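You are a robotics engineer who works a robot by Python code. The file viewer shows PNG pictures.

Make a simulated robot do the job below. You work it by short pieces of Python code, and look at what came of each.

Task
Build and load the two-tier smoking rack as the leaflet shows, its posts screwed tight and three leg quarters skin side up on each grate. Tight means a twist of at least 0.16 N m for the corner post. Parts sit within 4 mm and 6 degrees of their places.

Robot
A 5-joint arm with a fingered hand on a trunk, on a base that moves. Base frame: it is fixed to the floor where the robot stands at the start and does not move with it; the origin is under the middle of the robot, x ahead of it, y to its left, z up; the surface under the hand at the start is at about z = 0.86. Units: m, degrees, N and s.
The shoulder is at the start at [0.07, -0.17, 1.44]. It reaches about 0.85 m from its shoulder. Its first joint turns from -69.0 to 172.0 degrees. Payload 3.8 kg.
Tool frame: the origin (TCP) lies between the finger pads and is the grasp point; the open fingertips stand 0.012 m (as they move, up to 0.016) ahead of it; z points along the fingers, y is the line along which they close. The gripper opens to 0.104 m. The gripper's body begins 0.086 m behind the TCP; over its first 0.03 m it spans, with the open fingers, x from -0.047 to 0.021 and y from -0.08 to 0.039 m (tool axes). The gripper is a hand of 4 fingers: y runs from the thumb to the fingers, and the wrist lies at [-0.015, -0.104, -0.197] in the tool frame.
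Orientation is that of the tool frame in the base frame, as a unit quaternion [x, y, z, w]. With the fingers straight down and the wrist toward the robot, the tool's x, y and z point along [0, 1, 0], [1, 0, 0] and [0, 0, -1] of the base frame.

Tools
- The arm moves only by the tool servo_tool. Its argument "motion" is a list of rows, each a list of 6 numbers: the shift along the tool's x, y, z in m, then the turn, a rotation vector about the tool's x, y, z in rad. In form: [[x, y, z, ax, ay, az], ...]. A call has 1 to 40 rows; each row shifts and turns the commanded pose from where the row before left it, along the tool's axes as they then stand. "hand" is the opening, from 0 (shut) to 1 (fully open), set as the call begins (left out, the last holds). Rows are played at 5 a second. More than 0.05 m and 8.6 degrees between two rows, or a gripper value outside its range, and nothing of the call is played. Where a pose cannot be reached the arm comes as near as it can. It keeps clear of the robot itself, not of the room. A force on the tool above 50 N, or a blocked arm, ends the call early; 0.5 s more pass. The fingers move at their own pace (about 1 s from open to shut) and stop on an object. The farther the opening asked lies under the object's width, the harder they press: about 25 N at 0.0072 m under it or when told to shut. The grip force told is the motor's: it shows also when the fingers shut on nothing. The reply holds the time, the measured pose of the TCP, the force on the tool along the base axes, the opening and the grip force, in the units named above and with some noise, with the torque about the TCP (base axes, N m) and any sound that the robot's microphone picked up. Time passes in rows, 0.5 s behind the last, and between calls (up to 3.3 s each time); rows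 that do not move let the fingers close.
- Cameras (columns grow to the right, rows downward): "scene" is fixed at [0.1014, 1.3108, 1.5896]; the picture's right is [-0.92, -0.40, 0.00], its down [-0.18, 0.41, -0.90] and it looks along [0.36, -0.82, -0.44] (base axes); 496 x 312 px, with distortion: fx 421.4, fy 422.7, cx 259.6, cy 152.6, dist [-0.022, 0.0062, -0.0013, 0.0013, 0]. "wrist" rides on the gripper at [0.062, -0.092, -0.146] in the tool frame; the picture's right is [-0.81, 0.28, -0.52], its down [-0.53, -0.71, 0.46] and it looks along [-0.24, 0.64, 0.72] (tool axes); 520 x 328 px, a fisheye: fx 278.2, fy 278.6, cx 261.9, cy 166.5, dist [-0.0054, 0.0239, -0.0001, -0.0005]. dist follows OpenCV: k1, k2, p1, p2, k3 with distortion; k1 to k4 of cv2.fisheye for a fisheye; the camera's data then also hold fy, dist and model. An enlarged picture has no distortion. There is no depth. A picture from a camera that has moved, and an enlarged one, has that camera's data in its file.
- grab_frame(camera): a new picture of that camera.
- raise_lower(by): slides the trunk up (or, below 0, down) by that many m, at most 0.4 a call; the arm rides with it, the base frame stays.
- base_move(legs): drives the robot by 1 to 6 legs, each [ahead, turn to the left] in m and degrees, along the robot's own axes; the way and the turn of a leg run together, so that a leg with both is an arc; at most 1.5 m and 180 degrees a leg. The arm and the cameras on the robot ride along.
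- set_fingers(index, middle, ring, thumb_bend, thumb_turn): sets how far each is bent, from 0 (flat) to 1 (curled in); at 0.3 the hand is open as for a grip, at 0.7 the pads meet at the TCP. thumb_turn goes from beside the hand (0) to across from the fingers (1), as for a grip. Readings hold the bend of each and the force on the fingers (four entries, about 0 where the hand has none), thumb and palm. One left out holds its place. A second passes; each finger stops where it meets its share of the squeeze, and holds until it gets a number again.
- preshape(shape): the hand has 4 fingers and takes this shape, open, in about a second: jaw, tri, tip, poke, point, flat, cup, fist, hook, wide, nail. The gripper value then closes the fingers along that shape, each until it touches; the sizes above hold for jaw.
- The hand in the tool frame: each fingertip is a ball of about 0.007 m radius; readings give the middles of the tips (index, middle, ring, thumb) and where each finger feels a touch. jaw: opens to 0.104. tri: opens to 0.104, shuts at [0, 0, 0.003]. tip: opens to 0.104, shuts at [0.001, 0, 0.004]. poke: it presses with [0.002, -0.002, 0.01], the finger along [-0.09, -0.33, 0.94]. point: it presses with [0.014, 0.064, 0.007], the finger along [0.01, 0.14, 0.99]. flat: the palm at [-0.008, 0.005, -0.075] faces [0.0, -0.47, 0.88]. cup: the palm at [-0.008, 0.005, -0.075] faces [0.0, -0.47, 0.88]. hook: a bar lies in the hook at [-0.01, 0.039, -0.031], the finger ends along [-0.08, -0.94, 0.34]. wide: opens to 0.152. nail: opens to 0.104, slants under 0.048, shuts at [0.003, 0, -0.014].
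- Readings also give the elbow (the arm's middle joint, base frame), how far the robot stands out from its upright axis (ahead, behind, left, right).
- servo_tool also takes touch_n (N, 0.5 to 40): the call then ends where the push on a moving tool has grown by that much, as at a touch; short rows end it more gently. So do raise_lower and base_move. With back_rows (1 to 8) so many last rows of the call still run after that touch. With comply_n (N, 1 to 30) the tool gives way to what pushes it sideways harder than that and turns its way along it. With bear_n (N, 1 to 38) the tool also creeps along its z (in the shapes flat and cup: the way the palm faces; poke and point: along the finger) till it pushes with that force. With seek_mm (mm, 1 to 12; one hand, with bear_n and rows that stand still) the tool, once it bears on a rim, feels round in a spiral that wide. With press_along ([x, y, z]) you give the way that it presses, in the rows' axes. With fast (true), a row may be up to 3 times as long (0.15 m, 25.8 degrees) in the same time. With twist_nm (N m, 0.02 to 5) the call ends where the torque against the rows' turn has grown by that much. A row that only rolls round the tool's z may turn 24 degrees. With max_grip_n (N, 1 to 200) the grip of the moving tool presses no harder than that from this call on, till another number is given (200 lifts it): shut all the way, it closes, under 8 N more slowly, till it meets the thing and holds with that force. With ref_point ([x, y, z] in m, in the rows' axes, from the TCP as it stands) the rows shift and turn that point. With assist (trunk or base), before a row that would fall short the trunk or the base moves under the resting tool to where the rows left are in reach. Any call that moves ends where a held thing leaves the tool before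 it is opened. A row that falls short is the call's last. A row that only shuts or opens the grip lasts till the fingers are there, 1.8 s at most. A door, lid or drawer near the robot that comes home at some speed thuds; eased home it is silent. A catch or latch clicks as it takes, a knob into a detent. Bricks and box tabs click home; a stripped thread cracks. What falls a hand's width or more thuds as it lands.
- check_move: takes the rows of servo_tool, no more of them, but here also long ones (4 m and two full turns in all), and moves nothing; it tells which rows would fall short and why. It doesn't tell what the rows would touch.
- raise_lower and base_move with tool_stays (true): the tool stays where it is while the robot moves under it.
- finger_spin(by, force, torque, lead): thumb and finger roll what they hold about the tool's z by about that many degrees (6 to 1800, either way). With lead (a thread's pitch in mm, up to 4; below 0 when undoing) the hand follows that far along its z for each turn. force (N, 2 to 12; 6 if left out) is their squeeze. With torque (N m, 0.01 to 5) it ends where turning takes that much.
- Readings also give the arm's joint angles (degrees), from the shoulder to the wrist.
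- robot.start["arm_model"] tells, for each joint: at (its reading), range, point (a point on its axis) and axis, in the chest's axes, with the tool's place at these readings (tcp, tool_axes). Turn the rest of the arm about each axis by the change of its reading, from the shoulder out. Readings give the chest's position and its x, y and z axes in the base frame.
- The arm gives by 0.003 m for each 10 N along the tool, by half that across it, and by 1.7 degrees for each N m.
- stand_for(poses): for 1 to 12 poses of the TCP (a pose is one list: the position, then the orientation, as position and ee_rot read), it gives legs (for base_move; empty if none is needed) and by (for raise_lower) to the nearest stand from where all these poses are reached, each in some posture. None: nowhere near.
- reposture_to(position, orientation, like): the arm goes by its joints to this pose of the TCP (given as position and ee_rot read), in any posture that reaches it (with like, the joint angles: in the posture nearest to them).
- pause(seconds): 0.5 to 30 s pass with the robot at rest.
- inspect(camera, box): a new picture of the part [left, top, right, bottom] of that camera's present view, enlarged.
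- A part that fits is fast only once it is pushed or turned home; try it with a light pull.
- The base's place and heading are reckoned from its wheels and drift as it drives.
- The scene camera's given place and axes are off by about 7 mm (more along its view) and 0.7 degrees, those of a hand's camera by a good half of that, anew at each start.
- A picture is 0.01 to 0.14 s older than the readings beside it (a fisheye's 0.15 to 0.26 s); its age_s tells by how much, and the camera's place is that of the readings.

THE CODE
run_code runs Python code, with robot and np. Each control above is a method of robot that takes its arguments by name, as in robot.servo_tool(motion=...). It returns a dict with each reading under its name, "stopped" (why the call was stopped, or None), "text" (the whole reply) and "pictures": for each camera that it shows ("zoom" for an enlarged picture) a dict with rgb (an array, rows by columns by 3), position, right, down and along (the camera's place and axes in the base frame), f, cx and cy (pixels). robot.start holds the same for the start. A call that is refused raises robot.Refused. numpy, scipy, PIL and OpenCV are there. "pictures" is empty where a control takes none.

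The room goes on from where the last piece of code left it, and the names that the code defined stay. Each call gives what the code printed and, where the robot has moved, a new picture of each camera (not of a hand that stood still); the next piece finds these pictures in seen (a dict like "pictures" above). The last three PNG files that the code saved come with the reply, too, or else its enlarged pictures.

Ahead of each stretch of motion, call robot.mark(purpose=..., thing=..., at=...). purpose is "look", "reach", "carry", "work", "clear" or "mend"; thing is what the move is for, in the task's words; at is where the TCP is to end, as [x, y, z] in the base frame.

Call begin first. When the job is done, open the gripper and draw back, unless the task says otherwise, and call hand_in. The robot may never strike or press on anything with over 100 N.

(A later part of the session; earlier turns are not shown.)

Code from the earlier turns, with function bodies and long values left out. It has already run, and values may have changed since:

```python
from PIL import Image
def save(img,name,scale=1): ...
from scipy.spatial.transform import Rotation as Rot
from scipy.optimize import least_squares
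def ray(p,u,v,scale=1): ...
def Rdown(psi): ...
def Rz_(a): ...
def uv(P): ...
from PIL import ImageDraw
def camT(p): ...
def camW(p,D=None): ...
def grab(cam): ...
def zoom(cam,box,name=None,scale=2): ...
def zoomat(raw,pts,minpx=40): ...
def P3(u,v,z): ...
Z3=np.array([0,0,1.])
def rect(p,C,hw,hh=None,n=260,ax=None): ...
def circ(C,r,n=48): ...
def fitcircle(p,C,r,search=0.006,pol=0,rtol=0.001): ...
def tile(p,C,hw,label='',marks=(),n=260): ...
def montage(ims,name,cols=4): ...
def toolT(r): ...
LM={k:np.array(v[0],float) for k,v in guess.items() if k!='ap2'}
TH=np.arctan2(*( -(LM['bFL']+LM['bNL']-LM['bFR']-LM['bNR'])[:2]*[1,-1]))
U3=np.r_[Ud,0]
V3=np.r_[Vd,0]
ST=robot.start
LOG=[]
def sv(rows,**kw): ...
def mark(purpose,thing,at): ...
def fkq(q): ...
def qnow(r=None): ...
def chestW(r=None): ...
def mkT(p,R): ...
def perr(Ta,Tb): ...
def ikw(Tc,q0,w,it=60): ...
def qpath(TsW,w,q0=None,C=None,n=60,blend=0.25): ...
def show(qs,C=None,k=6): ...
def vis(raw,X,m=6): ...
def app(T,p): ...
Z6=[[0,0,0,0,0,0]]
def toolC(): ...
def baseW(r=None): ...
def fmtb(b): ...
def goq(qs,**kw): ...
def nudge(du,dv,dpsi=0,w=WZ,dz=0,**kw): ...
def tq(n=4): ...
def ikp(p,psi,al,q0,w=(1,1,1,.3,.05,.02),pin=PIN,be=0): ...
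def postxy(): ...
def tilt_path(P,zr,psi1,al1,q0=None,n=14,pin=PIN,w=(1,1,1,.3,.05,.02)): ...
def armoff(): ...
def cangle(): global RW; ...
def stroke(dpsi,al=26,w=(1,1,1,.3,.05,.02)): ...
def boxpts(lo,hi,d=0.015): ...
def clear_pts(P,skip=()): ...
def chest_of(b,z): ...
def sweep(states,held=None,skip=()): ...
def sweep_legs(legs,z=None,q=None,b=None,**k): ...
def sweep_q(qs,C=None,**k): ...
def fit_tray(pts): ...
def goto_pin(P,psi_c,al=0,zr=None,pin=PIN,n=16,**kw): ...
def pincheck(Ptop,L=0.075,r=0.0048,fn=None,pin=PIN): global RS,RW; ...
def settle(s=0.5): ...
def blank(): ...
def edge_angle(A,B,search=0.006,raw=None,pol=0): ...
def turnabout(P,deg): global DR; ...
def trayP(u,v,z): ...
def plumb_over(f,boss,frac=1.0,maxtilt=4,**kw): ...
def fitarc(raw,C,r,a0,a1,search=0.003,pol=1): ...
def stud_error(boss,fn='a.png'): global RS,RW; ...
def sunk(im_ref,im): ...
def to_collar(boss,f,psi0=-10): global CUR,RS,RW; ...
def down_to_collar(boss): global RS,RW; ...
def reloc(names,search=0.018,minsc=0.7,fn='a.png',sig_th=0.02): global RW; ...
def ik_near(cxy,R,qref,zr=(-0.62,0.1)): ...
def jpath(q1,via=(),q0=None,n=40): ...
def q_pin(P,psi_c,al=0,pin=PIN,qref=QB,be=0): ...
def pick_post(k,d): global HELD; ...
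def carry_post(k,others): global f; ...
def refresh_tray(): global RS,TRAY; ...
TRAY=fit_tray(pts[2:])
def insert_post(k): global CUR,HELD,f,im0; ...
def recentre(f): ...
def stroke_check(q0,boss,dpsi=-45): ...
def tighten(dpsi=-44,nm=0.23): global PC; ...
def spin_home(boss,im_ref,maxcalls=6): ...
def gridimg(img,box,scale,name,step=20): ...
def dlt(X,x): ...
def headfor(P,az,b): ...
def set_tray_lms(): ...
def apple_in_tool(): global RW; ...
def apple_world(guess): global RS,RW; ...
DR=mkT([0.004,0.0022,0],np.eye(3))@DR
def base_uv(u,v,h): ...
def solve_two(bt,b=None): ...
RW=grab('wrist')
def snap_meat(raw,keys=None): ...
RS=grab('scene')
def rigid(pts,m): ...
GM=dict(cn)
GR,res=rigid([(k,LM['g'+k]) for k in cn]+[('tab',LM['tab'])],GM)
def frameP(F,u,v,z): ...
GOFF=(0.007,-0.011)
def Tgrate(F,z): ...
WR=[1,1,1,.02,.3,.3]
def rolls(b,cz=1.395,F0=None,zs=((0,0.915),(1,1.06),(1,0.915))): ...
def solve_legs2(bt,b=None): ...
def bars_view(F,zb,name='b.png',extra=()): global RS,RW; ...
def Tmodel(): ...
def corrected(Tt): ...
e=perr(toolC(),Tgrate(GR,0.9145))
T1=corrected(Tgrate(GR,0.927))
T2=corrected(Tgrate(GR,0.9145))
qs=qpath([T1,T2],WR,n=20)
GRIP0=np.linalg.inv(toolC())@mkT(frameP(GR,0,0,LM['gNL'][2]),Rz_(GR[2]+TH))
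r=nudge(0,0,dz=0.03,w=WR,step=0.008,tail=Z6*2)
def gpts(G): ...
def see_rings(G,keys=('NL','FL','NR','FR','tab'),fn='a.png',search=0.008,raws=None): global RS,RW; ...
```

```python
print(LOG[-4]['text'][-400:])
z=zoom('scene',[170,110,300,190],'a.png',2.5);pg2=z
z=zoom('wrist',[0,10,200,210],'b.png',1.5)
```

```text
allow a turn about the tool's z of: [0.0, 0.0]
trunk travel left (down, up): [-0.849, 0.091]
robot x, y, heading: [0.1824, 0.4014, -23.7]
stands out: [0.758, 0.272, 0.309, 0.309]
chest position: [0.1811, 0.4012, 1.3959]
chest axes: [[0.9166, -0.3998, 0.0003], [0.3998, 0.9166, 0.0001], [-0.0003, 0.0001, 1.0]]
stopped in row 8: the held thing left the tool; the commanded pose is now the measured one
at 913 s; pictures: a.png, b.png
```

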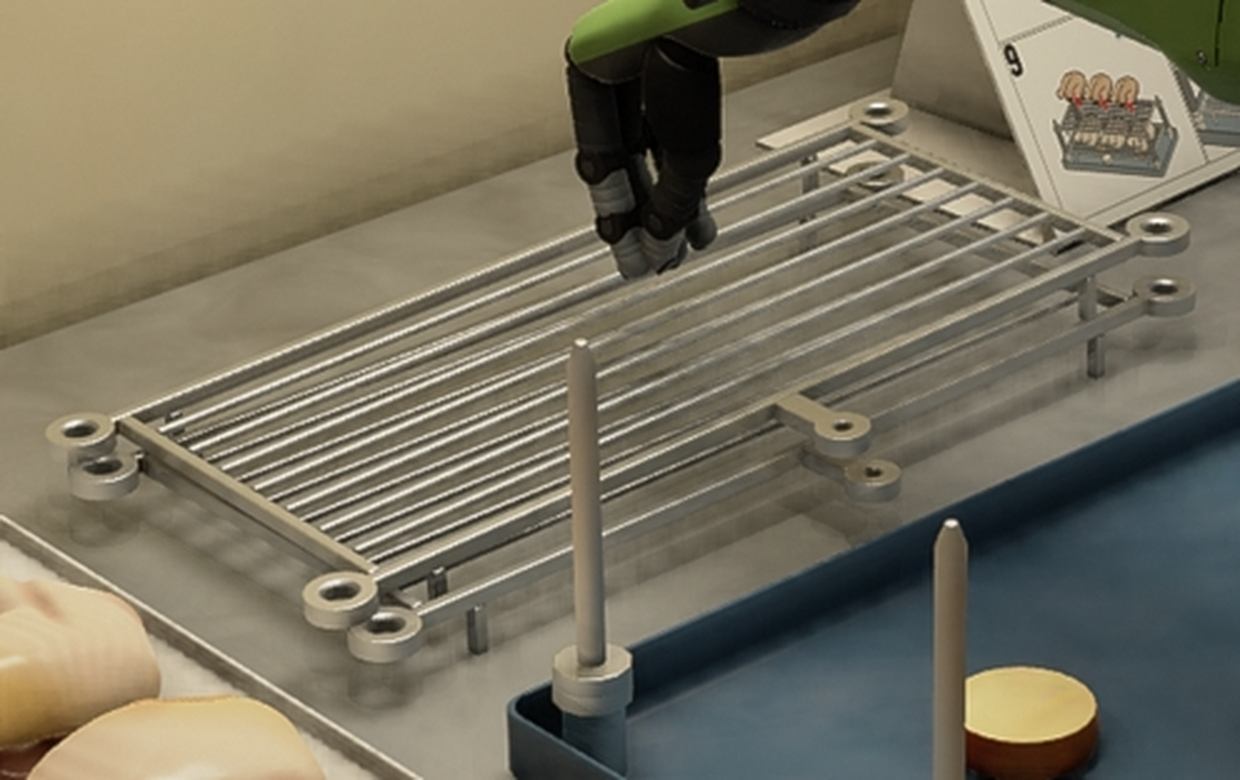

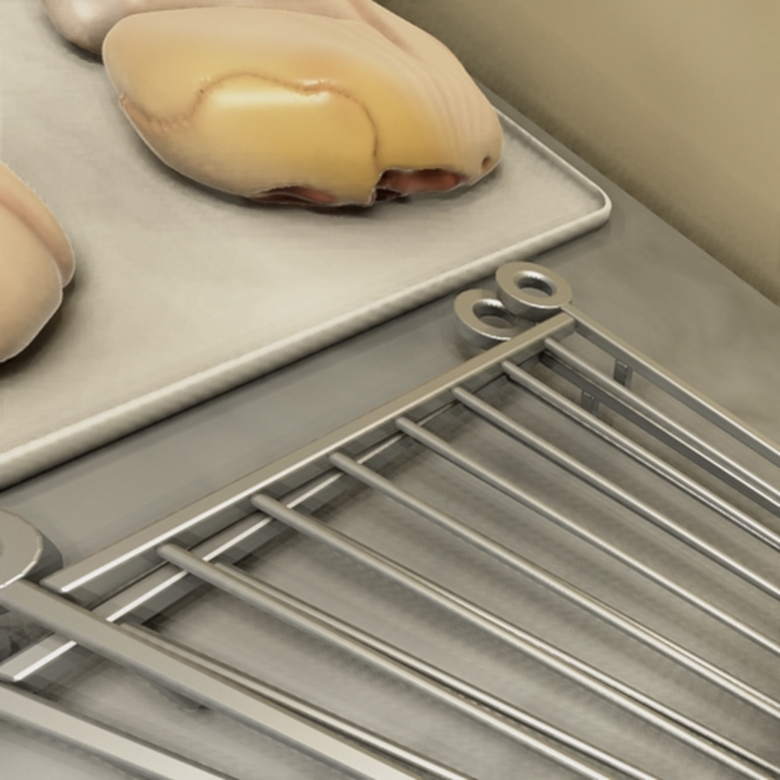

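```python
zb_=z
def pnp(obs,G0,zprior=None):
    """obs: (picture, key, world point on the ray)"""
    R=[(camW(p)[:3,3],(X-camW(p)[:3,3])/np.linalg.norm(X-camW(p)[:3,3]),k,(1 if p['cam']=='scene' else 0.6)) for p,k,X in obs]
    def G(x): return mkT(G0[:3,3]+x[:3],Rot.from_rotvec(x[3:]).as_matrix()@G0[:3,:3])
    def f(x):
        P=gpts(G(x));r=[np.cross(P[k]-o,d)*w/0.0003 for o,d,k,w in R]
        if zprior: r.append([(app(G(x),zprior[0])[2]-zprior[1])/zprior[2]])
        return np.concatenate(r)
    s=least_squares(f,np.zeros(6),x_scale=1e-3,loss='soft_l1');sd=np.sqrt(np.diag(np.linalg.pinv(s.jac.T@s.jac)));Gn=G(s.x);gprint(Gn);print('   rms mm %.2f'%(0.3*np.sqrt(np.mean(s.fun**2))),'sd mm',np.round(sd[:3]*1e3,1));return Gn
def gprint(G):
    print('   centre',np.r_[uv(G[:2,3]),G[2,3]],'yaw %.2f'%np.degrees(np.arctan2(G[1,0],G[0,0])-TH),'left up %.2f far up %.2f'%(np.degrees(np.arcsin(G[2,1])),np.degrees(np.arcsin(G[2,0]))))
def pixpt(p,u,v,sc):
    o,d=ray(p,u,v,sc);c=camT(p)[:3,:3].T@d;T=camW(p);return T[:3,3]+T[:3,:3]@c
G0=mkT(frameP(GR,0,0,0.9169),Rz_(GR[2]+TH))
obs=[(pg2,k,pixpt(pg2,*p,2.5)) for k,p in dict(FL=(80,429),NL=(340,592),NR=(1157,226),FR=(879,108),tab=(842,424)).items()]+[(zb_,'FL',pixpt(zb_,534,283,1.5))]
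G1=pnp(obs,G0);gprint(G0)
settle(1.0);out=see_rings(G1,search=0.004)
G1=pnp([(p,k,X) for p,k,X,sc in out if sc>0.42],G1);print({k:round(P[2],4) for k,P in gpts(G1).items()})
```

```text
centre [0.0247 0.2865 0.9095] yaw -1.04 left up -3.10 far up 0.05
   rms mm 0.30 sd mm [0.4 0.5 0.3]
   centre [0.0213 0.2791 0.9169] yaw 1.59 left up 0.00 far up 0.00
   scene NL [-1.1  1. ] 0.53
   scene FL [-0.7 -0.3] 0.42
   scene NR [ 1.2 -1. ] 0.53
   scene FR [ 1.1 -1.3] 0.36
   scene tab [ 1.5 -0.8] 0.37
   wrist FL [-0.3 -0.6] 0.54
   wrist FR [-2.7  1.5] 0.12
   centre [0.0242 0.2866 0.909 ] yaw -0.96 left up -2.87 far up -0.19
   rms mm 0.14 sd mm [0.4 0.5 0.3]
{'NL': np.float64(0.8988), 'FL': np.float64(0.8982), 'FR': np.float64(0.9193), 'NR': np.float64(0.9198), 'tab': np.float64(0.9094)}
at 914 s; pictures: scene, wrist, a.png
```

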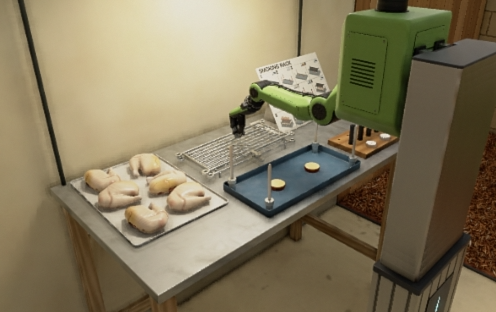

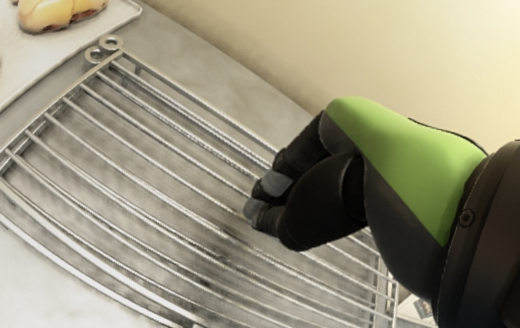

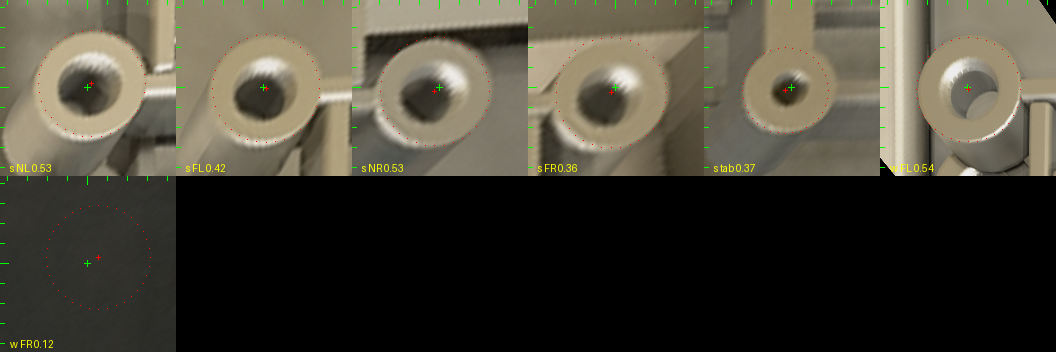

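```python
import inspect
RW=grab('wrist');RS=grab('scene')
save(RW['rgb'],'w.png',2);save(RS['rgb'],'s.png',2)
z=zoomat(RS,np.array([P3(0.28,0.15,0.86),P3(-0.25,0.15,0.86),P3(0.28,0.42,0.86),P3(-0.25,0.42,0.86),P3(0,0.28,1.05)]));save(z['rgb'],'z.png',2)
print(ST.keys())
print(ST['text'])
```

```text
dict_keys(['stopped', 'text', 'clock', 'position', 'ee_rot', 'force', 'mean force', 'wrist_torque', 'width', 'grasp_force', 'shape', 'bend', 'finger forces', 'fingertips', 'joint angles', 'elbow', 'trunk travel left (down, up)', 'robot x, y, heading', 'stands out', 'chest position', 'chest axes', 'pictures'])
clock: 914.1
position: [0.7657, -0.0144, 0.9481]
ee_rot: [0.836, 0.548, 0.007, 0.0]
force: [0.8, 0.1, -0.5]
mean force: [-0.05, 0.13, 0.01]
wrist_torque: [-0.01, 0.0, -0.02]
width: 0.0
grasp_force: 25.2
shape: jaw
bend: [0.7, 0.71, 0.71, 0.72, 1.0]
finger forces: [0.0, 0.1, 0.0, 0.0, 0.1, 0.0]
fingertips: [[0.0065, 0.0046, 0.0044], [-0.0103, 0.0032, 0.0035], [-0.0274, 0.0038, 0.0006], [-0.0011, 0.0007, 0.0011]]
joint angles: [39.8, -0.6, 0.0, 53.9, 0.0, -56.2, 0.5]
elbow: [0.4031, 0.125, 1.1525]
trunk travel left (down, up): [-0.849, 0.091]
robot x, y, heading: [0.1824, 0.4014, -23.7]
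stands out: [0.746, 0.272, 0.309, 0.309]
chest position: [0.1815, 0.4009, 1.3959]
chest axes: [[0.9166, -0.3998, -0.0001], [0.3998, 0.9166, 0.0001], [0.0, -0.0001, 1.0]]
at 914 s; pictures: w.png, s.png, z.png
```

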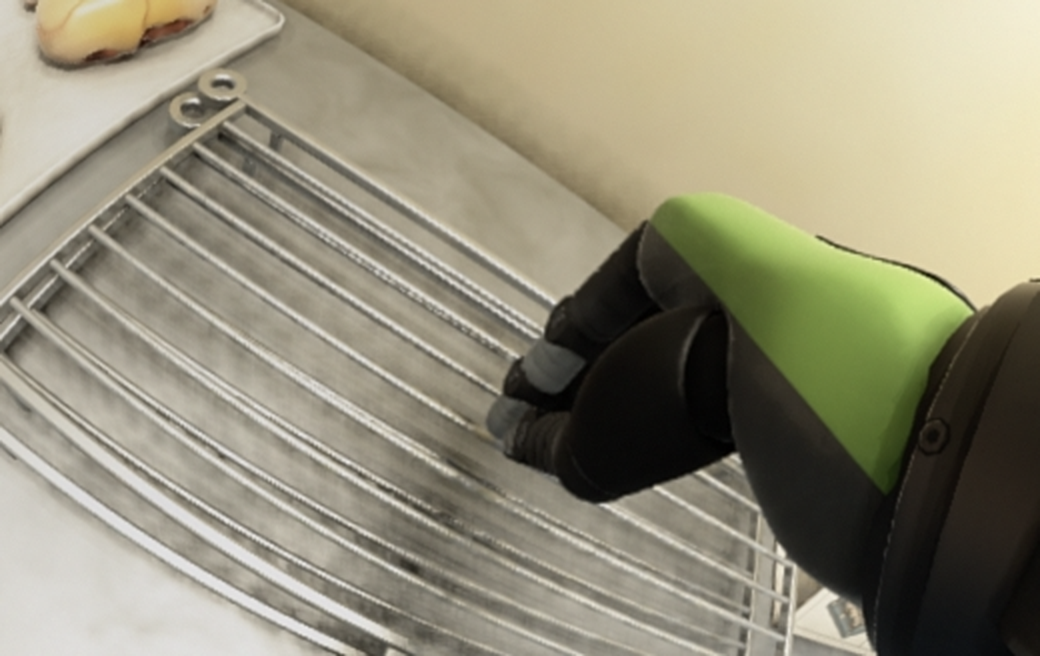

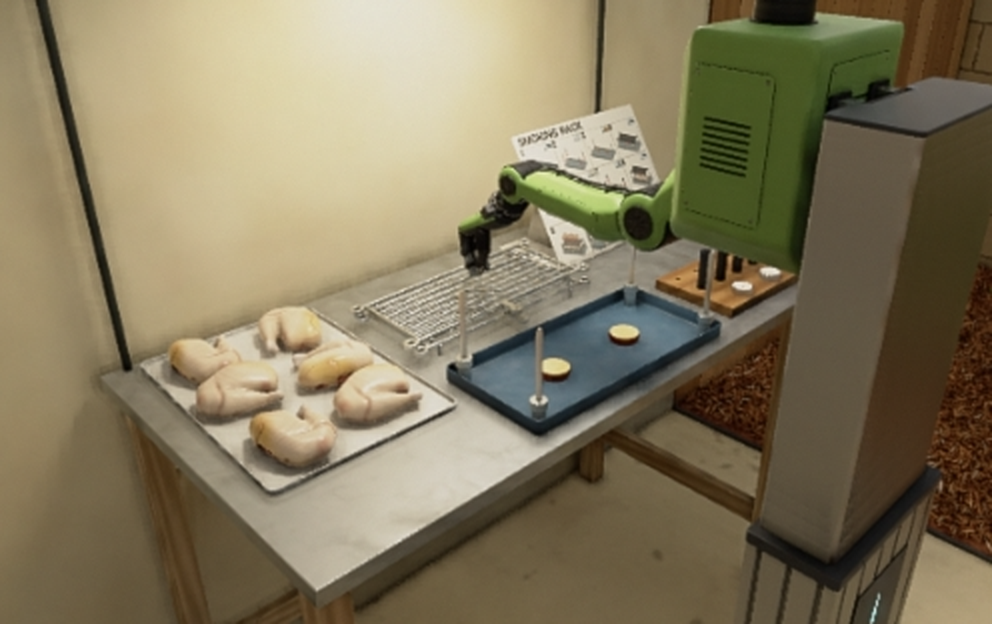

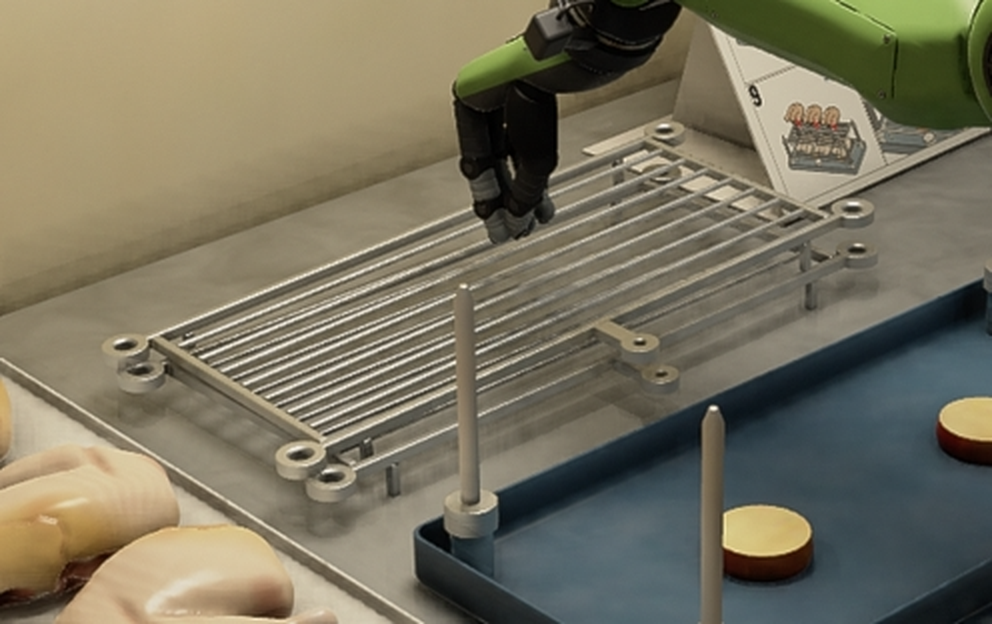

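```python
for r in LOG[-16:]:
    T=DR@toolT(r)
    print(r['clock'],np.r_[uv(T[:2,3]),T[2,3]].round(4),'F',r['force'],r.get('mean force'),'Tq',r['wrist_torque'],'w',r['width'],'gf',r['grasp_force'],r['shape'],r['bend'],r['finger forces'])
    print('    tips',r['fingertips'],{k:v for k,v in r.items() if 'touch' in k or 'sound' in k},r['stopped'])
print(GM); gprint(G1)
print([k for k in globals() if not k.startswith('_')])
blank()
```

```text
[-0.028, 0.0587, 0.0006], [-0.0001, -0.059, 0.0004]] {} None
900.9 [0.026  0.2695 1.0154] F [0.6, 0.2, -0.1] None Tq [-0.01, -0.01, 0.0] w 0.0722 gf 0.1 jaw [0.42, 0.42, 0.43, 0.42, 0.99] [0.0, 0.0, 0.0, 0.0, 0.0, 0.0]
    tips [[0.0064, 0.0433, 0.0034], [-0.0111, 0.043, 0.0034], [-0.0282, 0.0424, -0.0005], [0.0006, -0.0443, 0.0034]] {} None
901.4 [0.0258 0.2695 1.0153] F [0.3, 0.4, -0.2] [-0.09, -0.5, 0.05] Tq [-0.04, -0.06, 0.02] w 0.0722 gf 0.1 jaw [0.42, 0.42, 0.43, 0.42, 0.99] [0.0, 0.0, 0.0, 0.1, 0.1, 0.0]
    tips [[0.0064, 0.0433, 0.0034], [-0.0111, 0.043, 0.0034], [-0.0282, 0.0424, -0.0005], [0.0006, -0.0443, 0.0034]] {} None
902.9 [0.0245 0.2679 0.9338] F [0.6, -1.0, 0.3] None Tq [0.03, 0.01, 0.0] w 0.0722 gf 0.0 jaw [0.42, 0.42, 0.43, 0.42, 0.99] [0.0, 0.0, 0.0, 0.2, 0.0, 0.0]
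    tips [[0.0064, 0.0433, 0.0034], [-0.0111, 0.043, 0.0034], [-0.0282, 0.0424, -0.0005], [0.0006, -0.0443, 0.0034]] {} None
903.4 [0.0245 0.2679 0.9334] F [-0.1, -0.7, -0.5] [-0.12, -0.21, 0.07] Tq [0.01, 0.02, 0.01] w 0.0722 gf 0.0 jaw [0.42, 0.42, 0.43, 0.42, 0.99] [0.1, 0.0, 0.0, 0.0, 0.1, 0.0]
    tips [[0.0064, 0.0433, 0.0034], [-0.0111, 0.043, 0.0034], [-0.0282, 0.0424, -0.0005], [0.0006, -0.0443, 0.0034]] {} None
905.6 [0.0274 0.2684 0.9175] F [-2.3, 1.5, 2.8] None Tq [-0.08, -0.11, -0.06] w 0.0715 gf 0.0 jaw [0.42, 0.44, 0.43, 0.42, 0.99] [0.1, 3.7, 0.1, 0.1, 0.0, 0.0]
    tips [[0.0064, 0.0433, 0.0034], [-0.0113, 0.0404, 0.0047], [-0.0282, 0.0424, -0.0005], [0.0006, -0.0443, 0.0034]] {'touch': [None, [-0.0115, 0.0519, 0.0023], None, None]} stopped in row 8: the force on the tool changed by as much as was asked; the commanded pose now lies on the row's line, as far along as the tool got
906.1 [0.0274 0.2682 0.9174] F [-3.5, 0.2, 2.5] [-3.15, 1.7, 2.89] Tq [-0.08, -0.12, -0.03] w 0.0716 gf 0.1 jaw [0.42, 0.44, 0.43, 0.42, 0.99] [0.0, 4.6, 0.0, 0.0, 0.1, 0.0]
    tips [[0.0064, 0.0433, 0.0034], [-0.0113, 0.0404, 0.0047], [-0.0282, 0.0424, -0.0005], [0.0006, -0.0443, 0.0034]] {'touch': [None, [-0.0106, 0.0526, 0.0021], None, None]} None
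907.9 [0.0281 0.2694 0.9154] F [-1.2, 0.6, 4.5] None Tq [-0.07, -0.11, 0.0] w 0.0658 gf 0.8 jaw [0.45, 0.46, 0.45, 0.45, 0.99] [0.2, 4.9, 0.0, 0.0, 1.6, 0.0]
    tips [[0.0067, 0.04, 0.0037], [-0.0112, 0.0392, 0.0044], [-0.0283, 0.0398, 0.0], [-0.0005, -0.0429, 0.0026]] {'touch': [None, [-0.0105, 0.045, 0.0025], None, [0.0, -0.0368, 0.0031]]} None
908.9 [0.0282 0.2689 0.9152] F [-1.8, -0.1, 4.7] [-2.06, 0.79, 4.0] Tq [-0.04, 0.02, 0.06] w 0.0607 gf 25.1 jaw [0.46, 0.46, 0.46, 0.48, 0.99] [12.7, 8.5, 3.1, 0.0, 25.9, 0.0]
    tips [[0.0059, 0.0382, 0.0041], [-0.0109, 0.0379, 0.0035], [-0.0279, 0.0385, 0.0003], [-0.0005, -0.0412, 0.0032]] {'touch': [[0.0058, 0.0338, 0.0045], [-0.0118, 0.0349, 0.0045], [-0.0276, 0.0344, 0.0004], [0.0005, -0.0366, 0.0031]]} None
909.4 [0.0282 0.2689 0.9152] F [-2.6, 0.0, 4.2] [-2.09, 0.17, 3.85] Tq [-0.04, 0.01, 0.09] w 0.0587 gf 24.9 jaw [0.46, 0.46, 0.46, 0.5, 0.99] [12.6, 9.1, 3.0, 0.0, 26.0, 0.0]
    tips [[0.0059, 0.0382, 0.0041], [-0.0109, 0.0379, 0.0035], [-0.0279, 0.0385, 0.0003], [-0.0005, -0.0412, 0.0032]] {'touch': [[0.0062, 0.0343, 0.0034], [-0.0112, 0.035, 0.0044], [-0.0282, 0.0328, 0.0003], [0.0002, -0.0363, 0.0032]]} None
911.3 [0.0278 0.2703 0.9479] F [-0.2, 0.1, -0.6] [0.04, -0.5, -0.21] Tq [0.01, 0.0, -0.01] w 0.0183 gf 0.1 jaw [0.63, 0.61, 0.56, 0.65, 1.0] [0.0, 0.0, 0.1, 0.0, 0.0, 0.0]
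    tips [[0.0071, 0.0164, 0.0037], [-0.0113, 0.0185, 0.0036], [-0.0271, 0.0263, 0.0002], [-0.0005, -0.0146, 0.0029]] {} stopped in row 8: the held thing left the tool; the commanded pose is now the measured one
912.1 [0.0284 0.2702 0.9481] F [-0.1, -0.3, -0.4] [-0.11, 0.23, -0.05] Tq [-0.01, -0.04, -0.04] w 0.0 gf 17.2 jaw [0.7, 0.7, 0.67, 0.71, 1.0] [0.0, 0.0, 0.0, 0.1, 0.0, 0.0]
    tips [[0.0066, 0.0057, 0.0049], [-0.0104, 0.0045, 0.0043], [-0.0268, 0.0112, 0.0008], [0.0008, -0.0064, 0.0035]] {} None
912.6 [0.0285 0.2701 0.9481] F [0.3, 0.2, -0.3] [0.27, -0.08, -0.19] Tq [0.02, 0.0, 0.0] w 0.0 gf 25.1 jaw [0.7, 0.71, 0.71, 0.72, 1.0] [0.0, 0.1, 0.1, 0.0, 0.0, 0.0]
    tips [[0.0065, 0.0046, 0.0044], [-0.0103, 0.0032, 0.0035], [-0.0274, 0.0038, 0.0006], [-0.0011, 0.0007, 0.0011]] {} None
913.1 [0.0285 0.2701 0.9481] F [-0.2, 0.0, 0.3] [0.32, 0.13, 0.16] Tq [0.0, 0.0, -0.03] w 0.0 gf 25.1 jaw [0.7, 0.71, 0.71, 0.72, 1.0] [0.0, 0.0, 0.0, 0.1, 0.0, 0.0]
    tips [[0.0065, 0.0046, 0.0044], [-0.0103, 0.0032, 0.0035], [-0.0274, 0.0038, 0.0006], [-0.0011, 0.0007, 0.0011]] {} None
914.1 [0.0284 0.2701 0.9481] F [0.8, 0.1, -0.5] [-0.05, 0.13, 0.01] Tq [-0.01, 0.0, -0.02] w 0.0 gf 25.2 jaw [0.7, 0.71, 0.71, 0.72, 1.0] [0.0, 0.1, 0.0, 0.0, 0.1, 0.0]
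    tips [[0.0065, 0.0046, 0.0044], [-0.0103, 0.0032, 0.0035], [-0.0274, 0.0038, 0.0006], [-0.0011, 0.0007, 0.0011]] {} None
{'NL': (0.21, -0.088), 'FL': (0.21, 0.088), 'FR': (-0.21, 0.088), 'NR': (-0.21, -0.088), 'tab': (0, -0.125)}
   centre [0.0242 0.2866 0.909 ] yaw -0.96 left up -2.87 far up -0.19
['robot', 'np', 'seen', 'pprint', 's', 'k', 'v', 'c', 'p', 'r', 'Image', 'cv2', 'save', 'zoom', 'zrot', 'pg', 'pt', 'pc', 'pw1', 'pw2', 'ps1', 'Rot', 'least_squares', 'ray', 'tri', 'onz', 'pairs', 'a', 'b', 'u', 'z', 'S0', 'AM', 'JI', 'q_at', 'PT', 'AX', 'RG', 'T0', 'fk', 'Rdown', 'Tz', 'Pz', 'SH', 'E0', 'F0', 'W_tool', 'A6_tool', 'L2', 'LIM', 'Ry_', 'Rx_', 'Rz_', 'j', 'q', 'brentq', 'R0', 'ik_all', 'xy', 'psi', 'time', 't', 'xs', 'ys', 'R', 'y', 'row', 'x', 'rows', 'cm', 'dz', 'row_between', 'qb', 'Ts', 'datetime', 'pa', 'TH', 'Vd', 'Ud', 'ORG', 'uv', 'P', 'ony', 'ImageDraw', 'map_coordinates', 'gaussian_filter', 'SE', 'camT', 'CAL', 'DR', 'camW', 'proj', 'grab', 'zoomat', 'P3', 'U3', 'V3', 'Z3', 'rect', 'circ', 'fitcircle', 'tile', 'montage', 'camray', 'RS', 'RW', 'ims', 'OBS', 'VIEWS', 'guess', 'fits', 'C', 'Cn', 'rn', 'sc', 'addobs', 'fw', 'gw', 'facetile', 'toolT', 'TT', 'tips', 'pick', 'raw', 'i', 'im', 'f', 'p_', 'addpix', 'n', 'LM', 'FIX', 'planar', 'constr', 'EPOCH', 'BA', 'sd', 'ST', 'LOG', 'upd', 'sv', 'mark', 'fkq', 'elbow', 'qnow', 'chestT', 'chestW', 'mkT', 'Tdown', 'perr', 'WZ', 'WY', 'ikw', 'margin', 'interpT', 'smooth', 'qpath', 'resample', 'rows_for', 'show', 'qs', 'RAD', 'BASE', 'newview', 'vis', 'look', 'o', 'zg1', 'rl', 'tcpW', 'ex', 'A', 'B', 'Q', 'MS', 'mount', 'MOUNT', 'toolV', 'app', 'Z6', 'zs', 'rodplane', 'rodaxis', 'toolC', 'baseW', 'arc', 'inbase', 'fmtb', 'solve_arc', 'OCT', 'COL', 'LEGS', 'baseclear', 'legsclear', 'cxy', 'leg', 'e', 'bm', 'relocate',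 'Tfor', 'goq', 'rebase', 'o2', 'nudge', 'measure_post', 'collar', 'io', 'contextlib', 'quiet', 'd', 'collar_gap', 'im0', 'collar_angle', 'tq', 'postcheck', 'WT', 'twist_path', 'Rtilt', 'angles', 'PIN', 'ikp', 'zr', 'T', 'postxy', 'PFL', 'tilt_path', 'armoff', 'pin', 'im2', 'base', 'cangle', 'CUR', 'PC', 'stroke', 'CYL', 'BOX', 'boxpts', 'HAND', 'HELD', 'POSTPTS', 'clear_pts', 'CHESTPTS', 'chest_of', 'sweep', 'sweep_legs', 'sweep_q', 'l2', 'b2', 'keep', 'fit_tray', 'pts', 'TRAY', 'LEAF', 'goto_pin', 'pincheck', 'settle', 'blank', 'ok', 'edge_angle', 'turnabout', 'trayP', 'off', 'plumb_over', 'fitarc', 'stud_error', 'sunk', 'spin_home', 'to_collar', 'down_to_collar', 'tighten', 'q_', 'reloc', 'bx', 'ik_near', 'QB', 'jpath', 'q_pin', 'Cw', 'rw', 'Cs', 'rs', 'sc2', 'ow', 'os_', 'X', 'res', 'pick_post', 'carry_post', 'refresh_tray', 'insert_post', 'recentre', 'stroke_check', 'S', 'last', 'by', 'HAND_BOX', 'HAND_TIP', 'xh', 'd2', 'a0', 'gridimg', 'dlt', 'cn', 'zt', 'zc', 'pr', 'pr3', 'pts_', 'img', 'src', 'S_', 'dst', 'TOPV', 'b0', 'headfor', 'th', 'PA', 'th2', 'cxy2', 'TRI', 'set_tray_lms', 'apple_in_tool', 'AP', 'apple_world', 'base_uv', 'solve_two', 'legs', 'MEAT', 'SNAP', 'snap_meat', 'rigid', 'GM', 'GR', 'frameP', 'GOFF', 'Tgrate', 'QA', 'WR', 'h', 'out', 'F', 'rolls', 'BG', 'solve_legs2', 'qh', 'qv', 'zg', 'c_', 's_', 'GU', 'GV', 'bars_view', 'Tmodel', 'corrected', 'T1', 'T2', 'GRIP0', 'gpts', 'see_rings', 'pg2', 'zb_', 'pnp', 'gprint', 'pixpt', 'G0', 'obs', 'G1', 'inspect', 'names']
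at 914 s; pictures: z.png
```

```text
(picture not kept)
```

```python
T=toolC()
z1=zoomat(RS,np.array([app(T,p) for p in [(0,0.05,0.015),(0,-0.05,0.015),(0,0.05,-0.08),(0,-0.05,-0.08)]]),minpx=60)
z2=zoom('wrist',[220,110,380,270])
def fit(im,h=600): 
    im=Image.fromarray(np.asarray(im).astype(np.uint8));return im.resize((int(im.width*h/im.height),h),Image.BICUBIC)
montage([fit(z1['rgb']),fit(z2['rgb'])],'a.png')
print(z1['rgb'].shape,z1['f'])
print(np.r_[uv(T[:2,3]),T[2,3]],armoff())
```

```text
(312, 496, 3) 2194.4
[0.0291 0.2689 0.947 ] [-0.0008  0.0002  0.0004]
at 914 s; pictures: a.png
```

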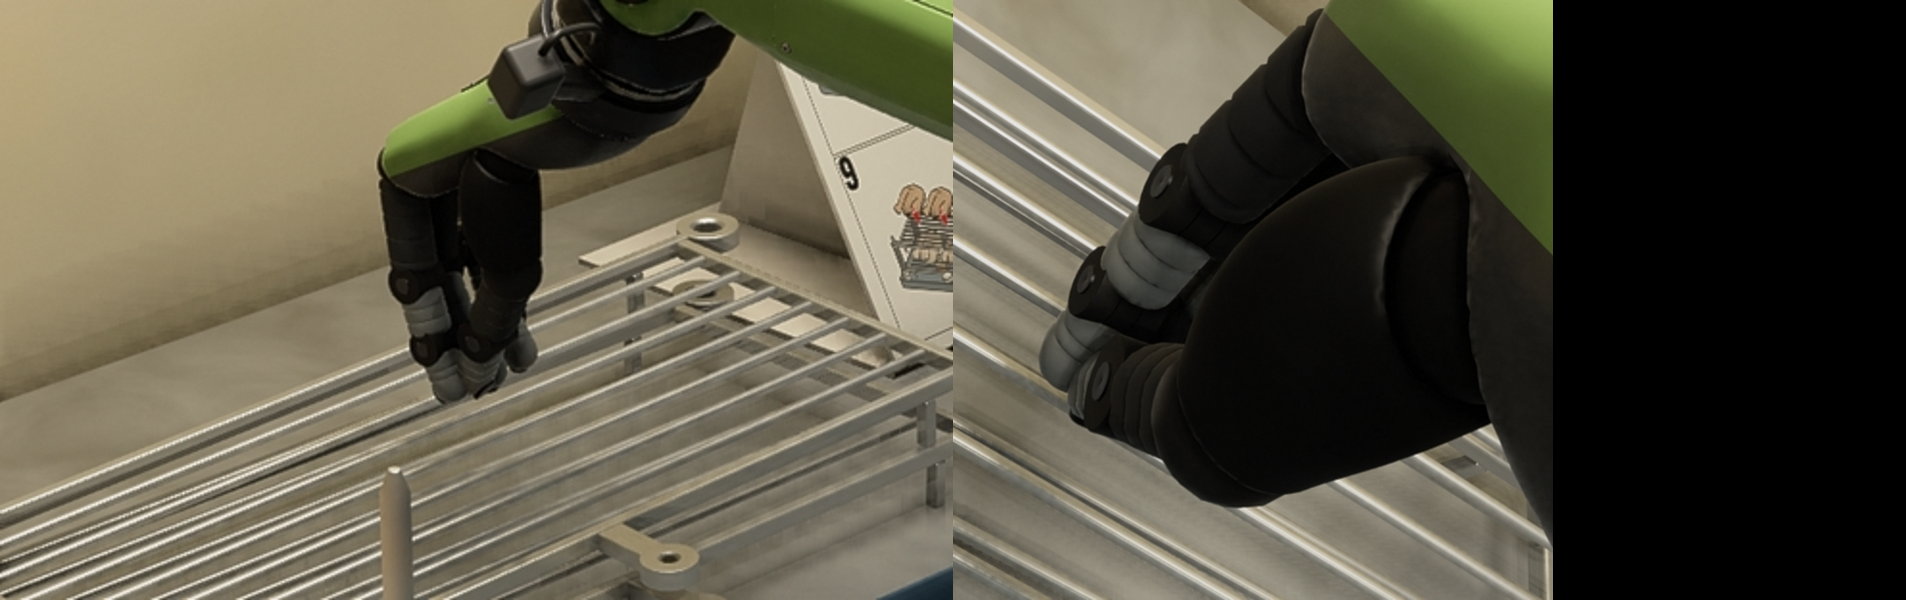

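```python
def tinfo(T):
    return 'uvz %s psi_t %.2f leftup %.2f farup %.2f'%(np.round(np.r_[uv(T[:2,3]),T[2,3]],4),np.degrees(np.arctan2(T[1,1],T[0,1])-TH),np.degrees(np.arcsin(T[2,0])),np.degrees(np.arcsin(T[2,1])))
C=chestW();Ci=np.linalg.inv(C)
print(tinfo(toolC()),'|',tinfo(Tmodel()))
for yaw in(-1,0,1,2):
    P=app(G1,[-0.011,0.007,0]);T=mkT(P,Rdown(yaw+np.degrees(TH)));q,e=ikw(Ci@T,qnow(),WR);print('pick',yaw,tinfo(C@fkq(q)),q.round(1))
for z in(1.06,0.905):
    q,e=ikw(Ci@Tgrate(TRAY,z),qnow(),WR);print('tray',tinfo(C@fkq(q)),q.round(1))
print(fmtb(baseW()))
blank()
```

```text
uvz [0.0291 0.2689 0.947 ] psi_t 1.69 leftup 0.80 farup 0.50 | uvz [0.0293 0.2696 0.9466] psi_t 1.51 leftup 0.76 farup 0.49
pick -1 uvz [0.0314 0.2757 0.9087] psi_t -0.99 leftup 2.60 farup -0.12 [ 43.3  -0.6  39.7 -46.1   3.6]
pick 0 uvz [0.0314 0.2757 0.9087] psi_t 0.01 leftup 1.92 farup -0.05 [ 43.4  -0.6  39.6 -46.    2.4]
pick 1 uvz [0.0314 0.2757 0.9087] psi_t 1.00 leftup 1.23 farup -0.01 [ 43.4  -0.7  39.6 -46.    1.2]
pick 2 uvz [0.0314 0.2757 0.9087] psi_t 2.00 leftup 0.55 farup 0.00 [ 43.5  -0.7  39.4 -45.9   0. ]
tray uvz [ 0.0095 -0.0111  1.06  ] psi_t 0.34 leftup 0.06 farup -0.00 [   2.     0.8  138.4 -103.4    1.5]
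tray uvz [ 0.0095 -0.0111  0.905 ] psi_t 0.34 leftup 0.30 farup -0.01 [-11.1   0.7 116.2 -68.1   1.7]
uv [ 0.1566 -0.4351] head_t 1.5
at 914 s; pictures: z.png
```

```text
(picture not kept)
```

```python
def Tpick(G,z,yaw,off=(0.007,-0.011)):
    P=app(G,[off[1],off[0],0]);P[2]=z;return mkT(P,Rdown(yaw+np.degrees(TH)))
Tt=Tpick(G1,0.926,1.0)
mark('mend','grate',Tt[:3,3]-0.025*Z3)
M=Tmodel();Tt2=Tt.copy();Tt2[:3,3]-=armoff()
qs=qpath([Tt2],WR,n=10);show(qs,k=3)
r=goq(qs,step=0.005,hand=0.69,tail=[Z6]*2);settle()
RW=grab('wrist');RS=grab('scene');T=toolC();print(tinfo(T))
z1=zoomat(RS,np.array([app(T,p) for p in [(0,0.06,0.025),(0,-0.06,0.025),(0,0.06,-0.06),(0,-0.06,-0.06)]]),minpx=50)
z2=zoom('wrist',[170,60,400,300])
montage([fit(z1['rgb']),fit(z2['rgb'])],'a.png');print(ST['fingertips'])
```

```text
uvz [0.0293 0.2696 0.9466] psi_t 2 tilt 1 [ 40.  -1.  54. -56.   0.]
  uvz [0.0303 0.2727 0.9372] psi_t 1 tilt 1 [ 41.  -1.  50. -54.   1.]
  uvz [0.0316 0.2765 0.9256] psi_t 1 tilt 1 [ 43.  -1.  45. -50.   1.]
Traceback (most recent call last):
  File "code146", line 7, in <module>
    r=goq(qs,step=0.005,hand=0.69,tail=[Z6]*2);settle()
  File "code33", line 19, in goq
    return sv(rows_for(qs,**k)+kw.pop('tail',[]),**kw)
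  File "code18", line 16, in sv
    def sv(rows,**kw): return upd(robot.servo_tool(motion=[[float(a) for a in x] for x in rows],**kw))
                                                            ~~~~~^^^
TypeError: float() argument must be a string or a real number, not 'list'
at 914 s; pictures: none, as the robot has not moved
```

```python
print(Z6)
r=goq(qs,step=0.005,hand=0.69,tail=Z6*2);settle()
RW=grab('wrist');RS=grab('scene');T=toolC();print(tinfo(T))
z1=zoomat(RS,np.array([app(T,p) for p in [(0,0.06,0.025),(0,-0.06,0.025),(0,0.06,-0.06),(0,-0.06,-0.06)]]),minpx=50)
z2=zoom('wrist',[170,60,400,300])
montage([fit(z1['rgb']),fit(z2['rgb'])],'a.png');print(ST['fingertips'])
```

```text
[[0, 0, 0, 0, 0, 0]]
t915.9 uvz [0.0295 0.2763 0.9253] psi_t 1.2 tilt 1.3 F [0.0, 0.4, 0.0] Tq [0.0, 0.01, 0.01] w 0.0714 gf 0.0 chz 1.3959 q [42.4, -0.6, 45.0, -50.3, 1.1] base [0.1824, 0.4014, -23.7]  
    {'mean force': [-0.21, -0.09, -0.25], "joints allow a turn about the tool's z of": [0.0, 0.0]}
uvz [0.0301 0.2756 0.9272] psi_t 1.19 leftup 1.17 farup 0.19
[[0.0065, 0.0436, 0.0042], [-0.0107, 0.0428, 0.0042], [-0.0267, 0.0433, 0.0004], [-0.0004, -0.0442, 0.0027]]
at 916 s; pictures: scene, wrist, a.png
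```

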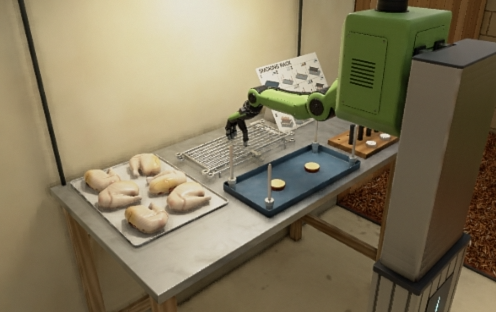

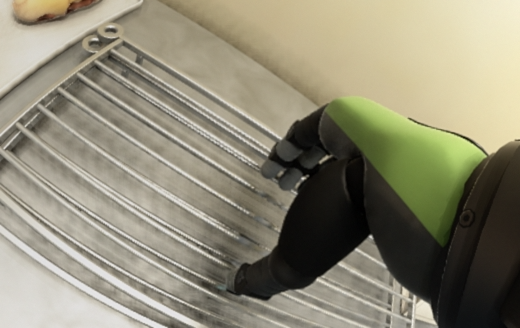

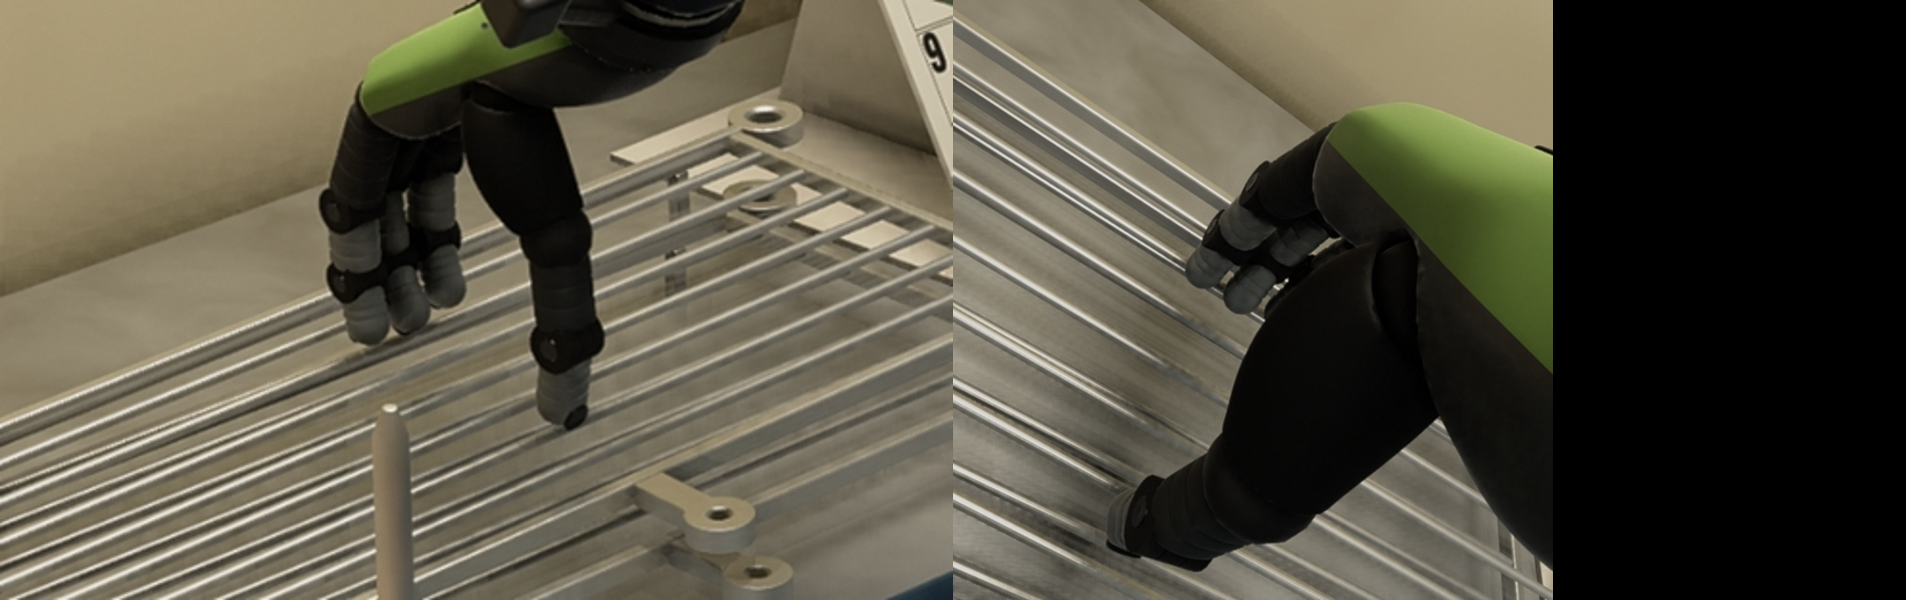

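```python
def planeview(p,T,x,y0,z0,hw=0.025,n=500,label=''):
    C=app(T,[x,y0,z0]);im=Image.fromarray(rect(p,C,hw,n=n,ax=(-T[:3,1],T[:3,2])));d=ImageDraw.Draw(im);s=n/(2*hw);c=(n-1)/2
    for k in range(-20,21):
        y=round(y0/0.005)*0.005+k*0.005;z=round(z0/0.005)*0.005+k*0.005
        X=c-(y-y0)*s;Y=c+(z-z0)*s
        d.line([X,0,X,8],fill=(0,255,0));d.text((X-6,10),'%d'%round(y*1e3),fill=(0,255,0));d.line([0,Y,8,Y],fill=(0,255,0));d.text((10,Y-5),'%d'%round(z*1e3),fill=(0,255,0))
    return im
T=toolC()
ims=[]
zz=zoomat(RS,np.array([app(T,[0.0065,0.045+a,-0.012+b]) for a in(-.03,.03) for b in(-.03,.03)]),minpx=30)
zz['rgb']=(255*(np.asarray(zz['rgb'])/255.)**0.6).astype(np.uint8)
ims.append(planeview(zz,T,0.0065,0.045,-0.012,0.03))
zz=zoomat(RS,np.array([app(T,[0.0,-0.045+a,-0.012+b]) for a in(-.03,.03) for b in(-.03,.03)]),minpx=30)
zz['rgb']=(255*(np.asarray(zz['rgb'])/255.)**0.6).astype(np.uint8)
ims.append(planeview(zz,T,0.0,-0.045,-0.012,0.03))
zz=zoom('wrist',[250,110,330,200]);zz['rgb']=(255*(np.asarray(zz['rgb'])/255.)**0.6).astype(np.uint8)
ims.append(fit(zz['rgb'],500))
montage(ims,'a.png')
```

```text
at 916 s; pictures: a.png
```

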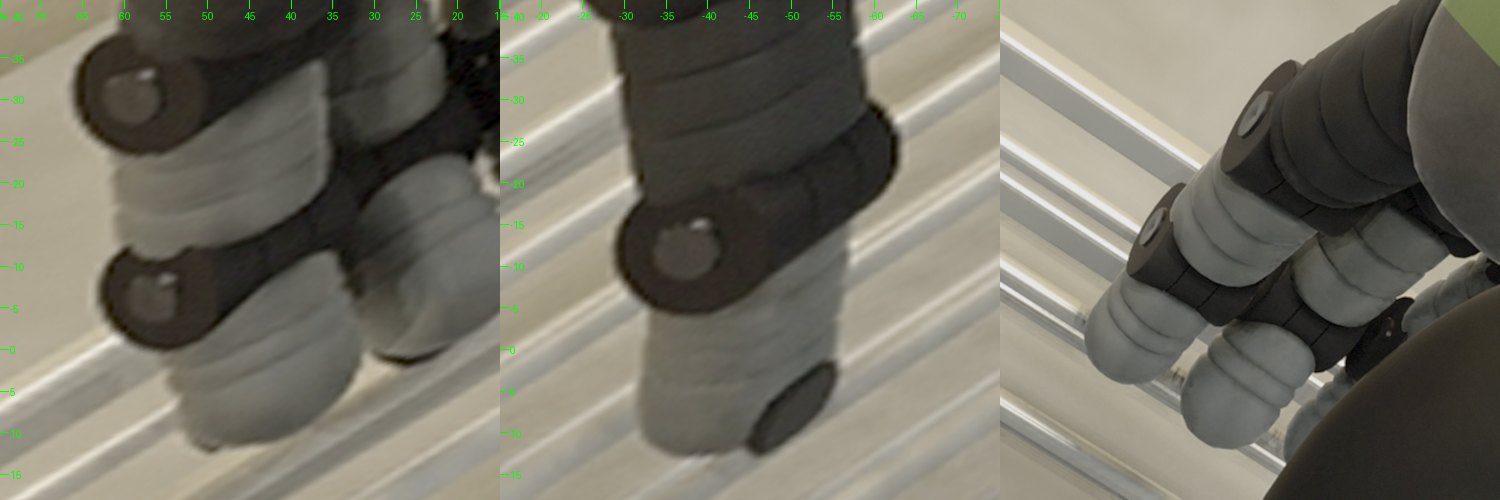

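```python
def bars_check(G,name='a.png',u0=0.07):
    global RW,RS
    RW=grab('wrist');zg=zoom('wrist',[100,60,330,328]);T=toolC()
    im=Image.fromarray(rect(zg,app(G,[0,u0,-0.0023]),0.06,0.10,n=480,ax=(-G[:3,1],-G[:3,0])));d=ImageDraw.Draw(im)
    for k in range(-4,5):
        for x in(0,150,300): d.line([x,399.5+k*88,x+25,399.5+k*88],fill=(255,0,0))
    Gi=np.linalg.inv(G)
    print('tips in grate frame (v,u,z) mm',[np.round(1e3*app(Gi,app(T,t)),1) for t in ST['fingertips']])
    im.save(name)
bars_check(G1)
```

```text
tips in grate frame (v,u,z) mm [array([32.2, 13.2, 15. ]), array([32.1, -4. , 13.8]), array([ 33.1, -20.2,  16.4]), array([-55.3,   2.9,  15.3])]
at 916 s; pictures: a.png
```

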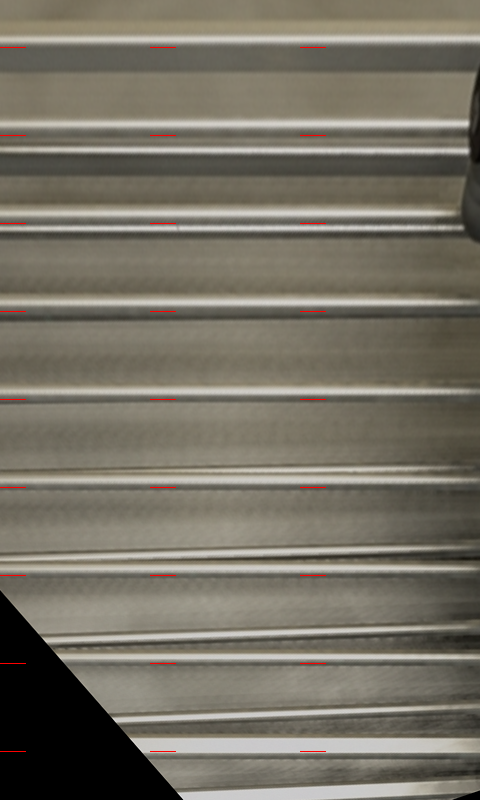

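```python
mark('mend','grate',toolC()[:3,3]-0.025*Z3)
def fr(): print('   bend',ST['bend'],'ff',ST['finger forces'],'\n   tips',ST['fingertips'],'\n   touch',ST.get('touch'))
r=nudge(0.001,0.0007,w=WR,dz=-0.0155,step=0.004,hand=0.655,max_grip_n=3,touch_n=8);fr()
if not r['stopped']:
    r=nudge(0,0,w=WR,dz=-0.0095,step=0.002,hand=0.60,max_grip_n=3,touch_n=10,tail=Z6*2);fr()
settle();RW=grab('wrist');RS=grab('scene');T=toolC();print(tinfo(T));fr()
z1=zoomat(RS,np.array([app(T,p) for p in [(0,0.06,0.025),(0,-0.06,0.025),(0,0.06,-0.04),(0,-0.06,-0.04)]]),minpx=50)
z2=zoom('wrist',[190,90,360,310])
montage([fit(z1['rgb']),fit(z2['rgb'])],'a.png')
```

```text
t917.9 uvz [0.0311 0.2765 0.9109] psi_t 1.2 tilt 1.3 F [0.0, -0.7, 0.8] Tq [-0.02, -0.01, -0.01] w 0.0694 gf 0.2 chz 1.3959 q [43.6, -0.7, 39.7, -46.1, 1.1] base [0.1824, 0.4014, -23.7]  
    {'touch': [None, None, None, [0.0002, -0.0352, 0.004]], "joints allow a turn about the tool's z of": [0.0, 0.0]}
   bend [0.44, 0.43, 0.43, 0.43, 0.99] ff [0.2, 0.1, 0.0, 0.1, 0.2, 0.0] 
   tips [[0.006, 0.0417, 0.0047], [-0.0105, 0.0417, 0.0038], [-0.0269, 0.0424, 0.0006], [-0.0002, -0.0438, 0.0026]] 
   touch [None, None, None, [0.0002, -0.0352, 0.004]]
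t919.9 uvz [0.0324 0.2767 0.9071] psi_t 1.2 tilt 1.6 F [-1.6, 1.8, 7.9] Tq [-0.18, -0.25, -0.01] w 0.0657 gf 3.4 chz 1.3957 q [44.0, -0.7, 37.5, -43.5, 1.1] base [0.1824, 0.4014, -23.7]  
    {'mean force': [-2.4, 0.86, 8.37], 'touch': [[0.0057, 0.0344, 0.0034], [-0.0117, 0.0474, 0.001], [-0.0274, 0.0324, -0.0004], [0.0002, -0.0366, 0.0035]], "joints allow a turn about the tool's z of": [0.0, 0.0]}
   bend [0.45, 0.45, 0.46, 0.44, 0.99] ff [1.4, 8.5, 0.6, 0.0, 3.2, 0.0] 
   tips [[0.0058, 0.0395, 0.0043], [-0.0112, 0.0385, 0.0028], [-0.0275, 0.0382, 0.0005], [-0.0001, -0.0417, 0.0032]] 
   touch [[0.0057, 0.0344, 0.0034], [-0.0117, 0.0474, 0.001], [-0.0274, 0.0324, -0.0004], [0.0002, -0.0366, 0.0035]]
uvz [0.0316 0.2775 0.9079] psi_t 1.30 leftup 1.20 farup 1.05
   bend [0.45, 0.45, 0.46, 0.44, 0.99] ff [1.4, 8.4, 0.6, 0.0, 3.2, 0.0] 
   tips [[0.0058, 0.0395, 0.0043], [-0.0112, 0.0385, 0.0028], [-0.0275, 0.0382, 0.0005], [-0.0001, -0.0417, 0.0032]] 
   touch [[0.0068, 0.0336, 0.0043], [-0.0123, 0.0471, 0.0003], [-0.0274, 0.0331, -0.0004], [-0.0005, -0.0358, 0.0034]]
at 920 s; pictures: scene, wrist, a.png
```

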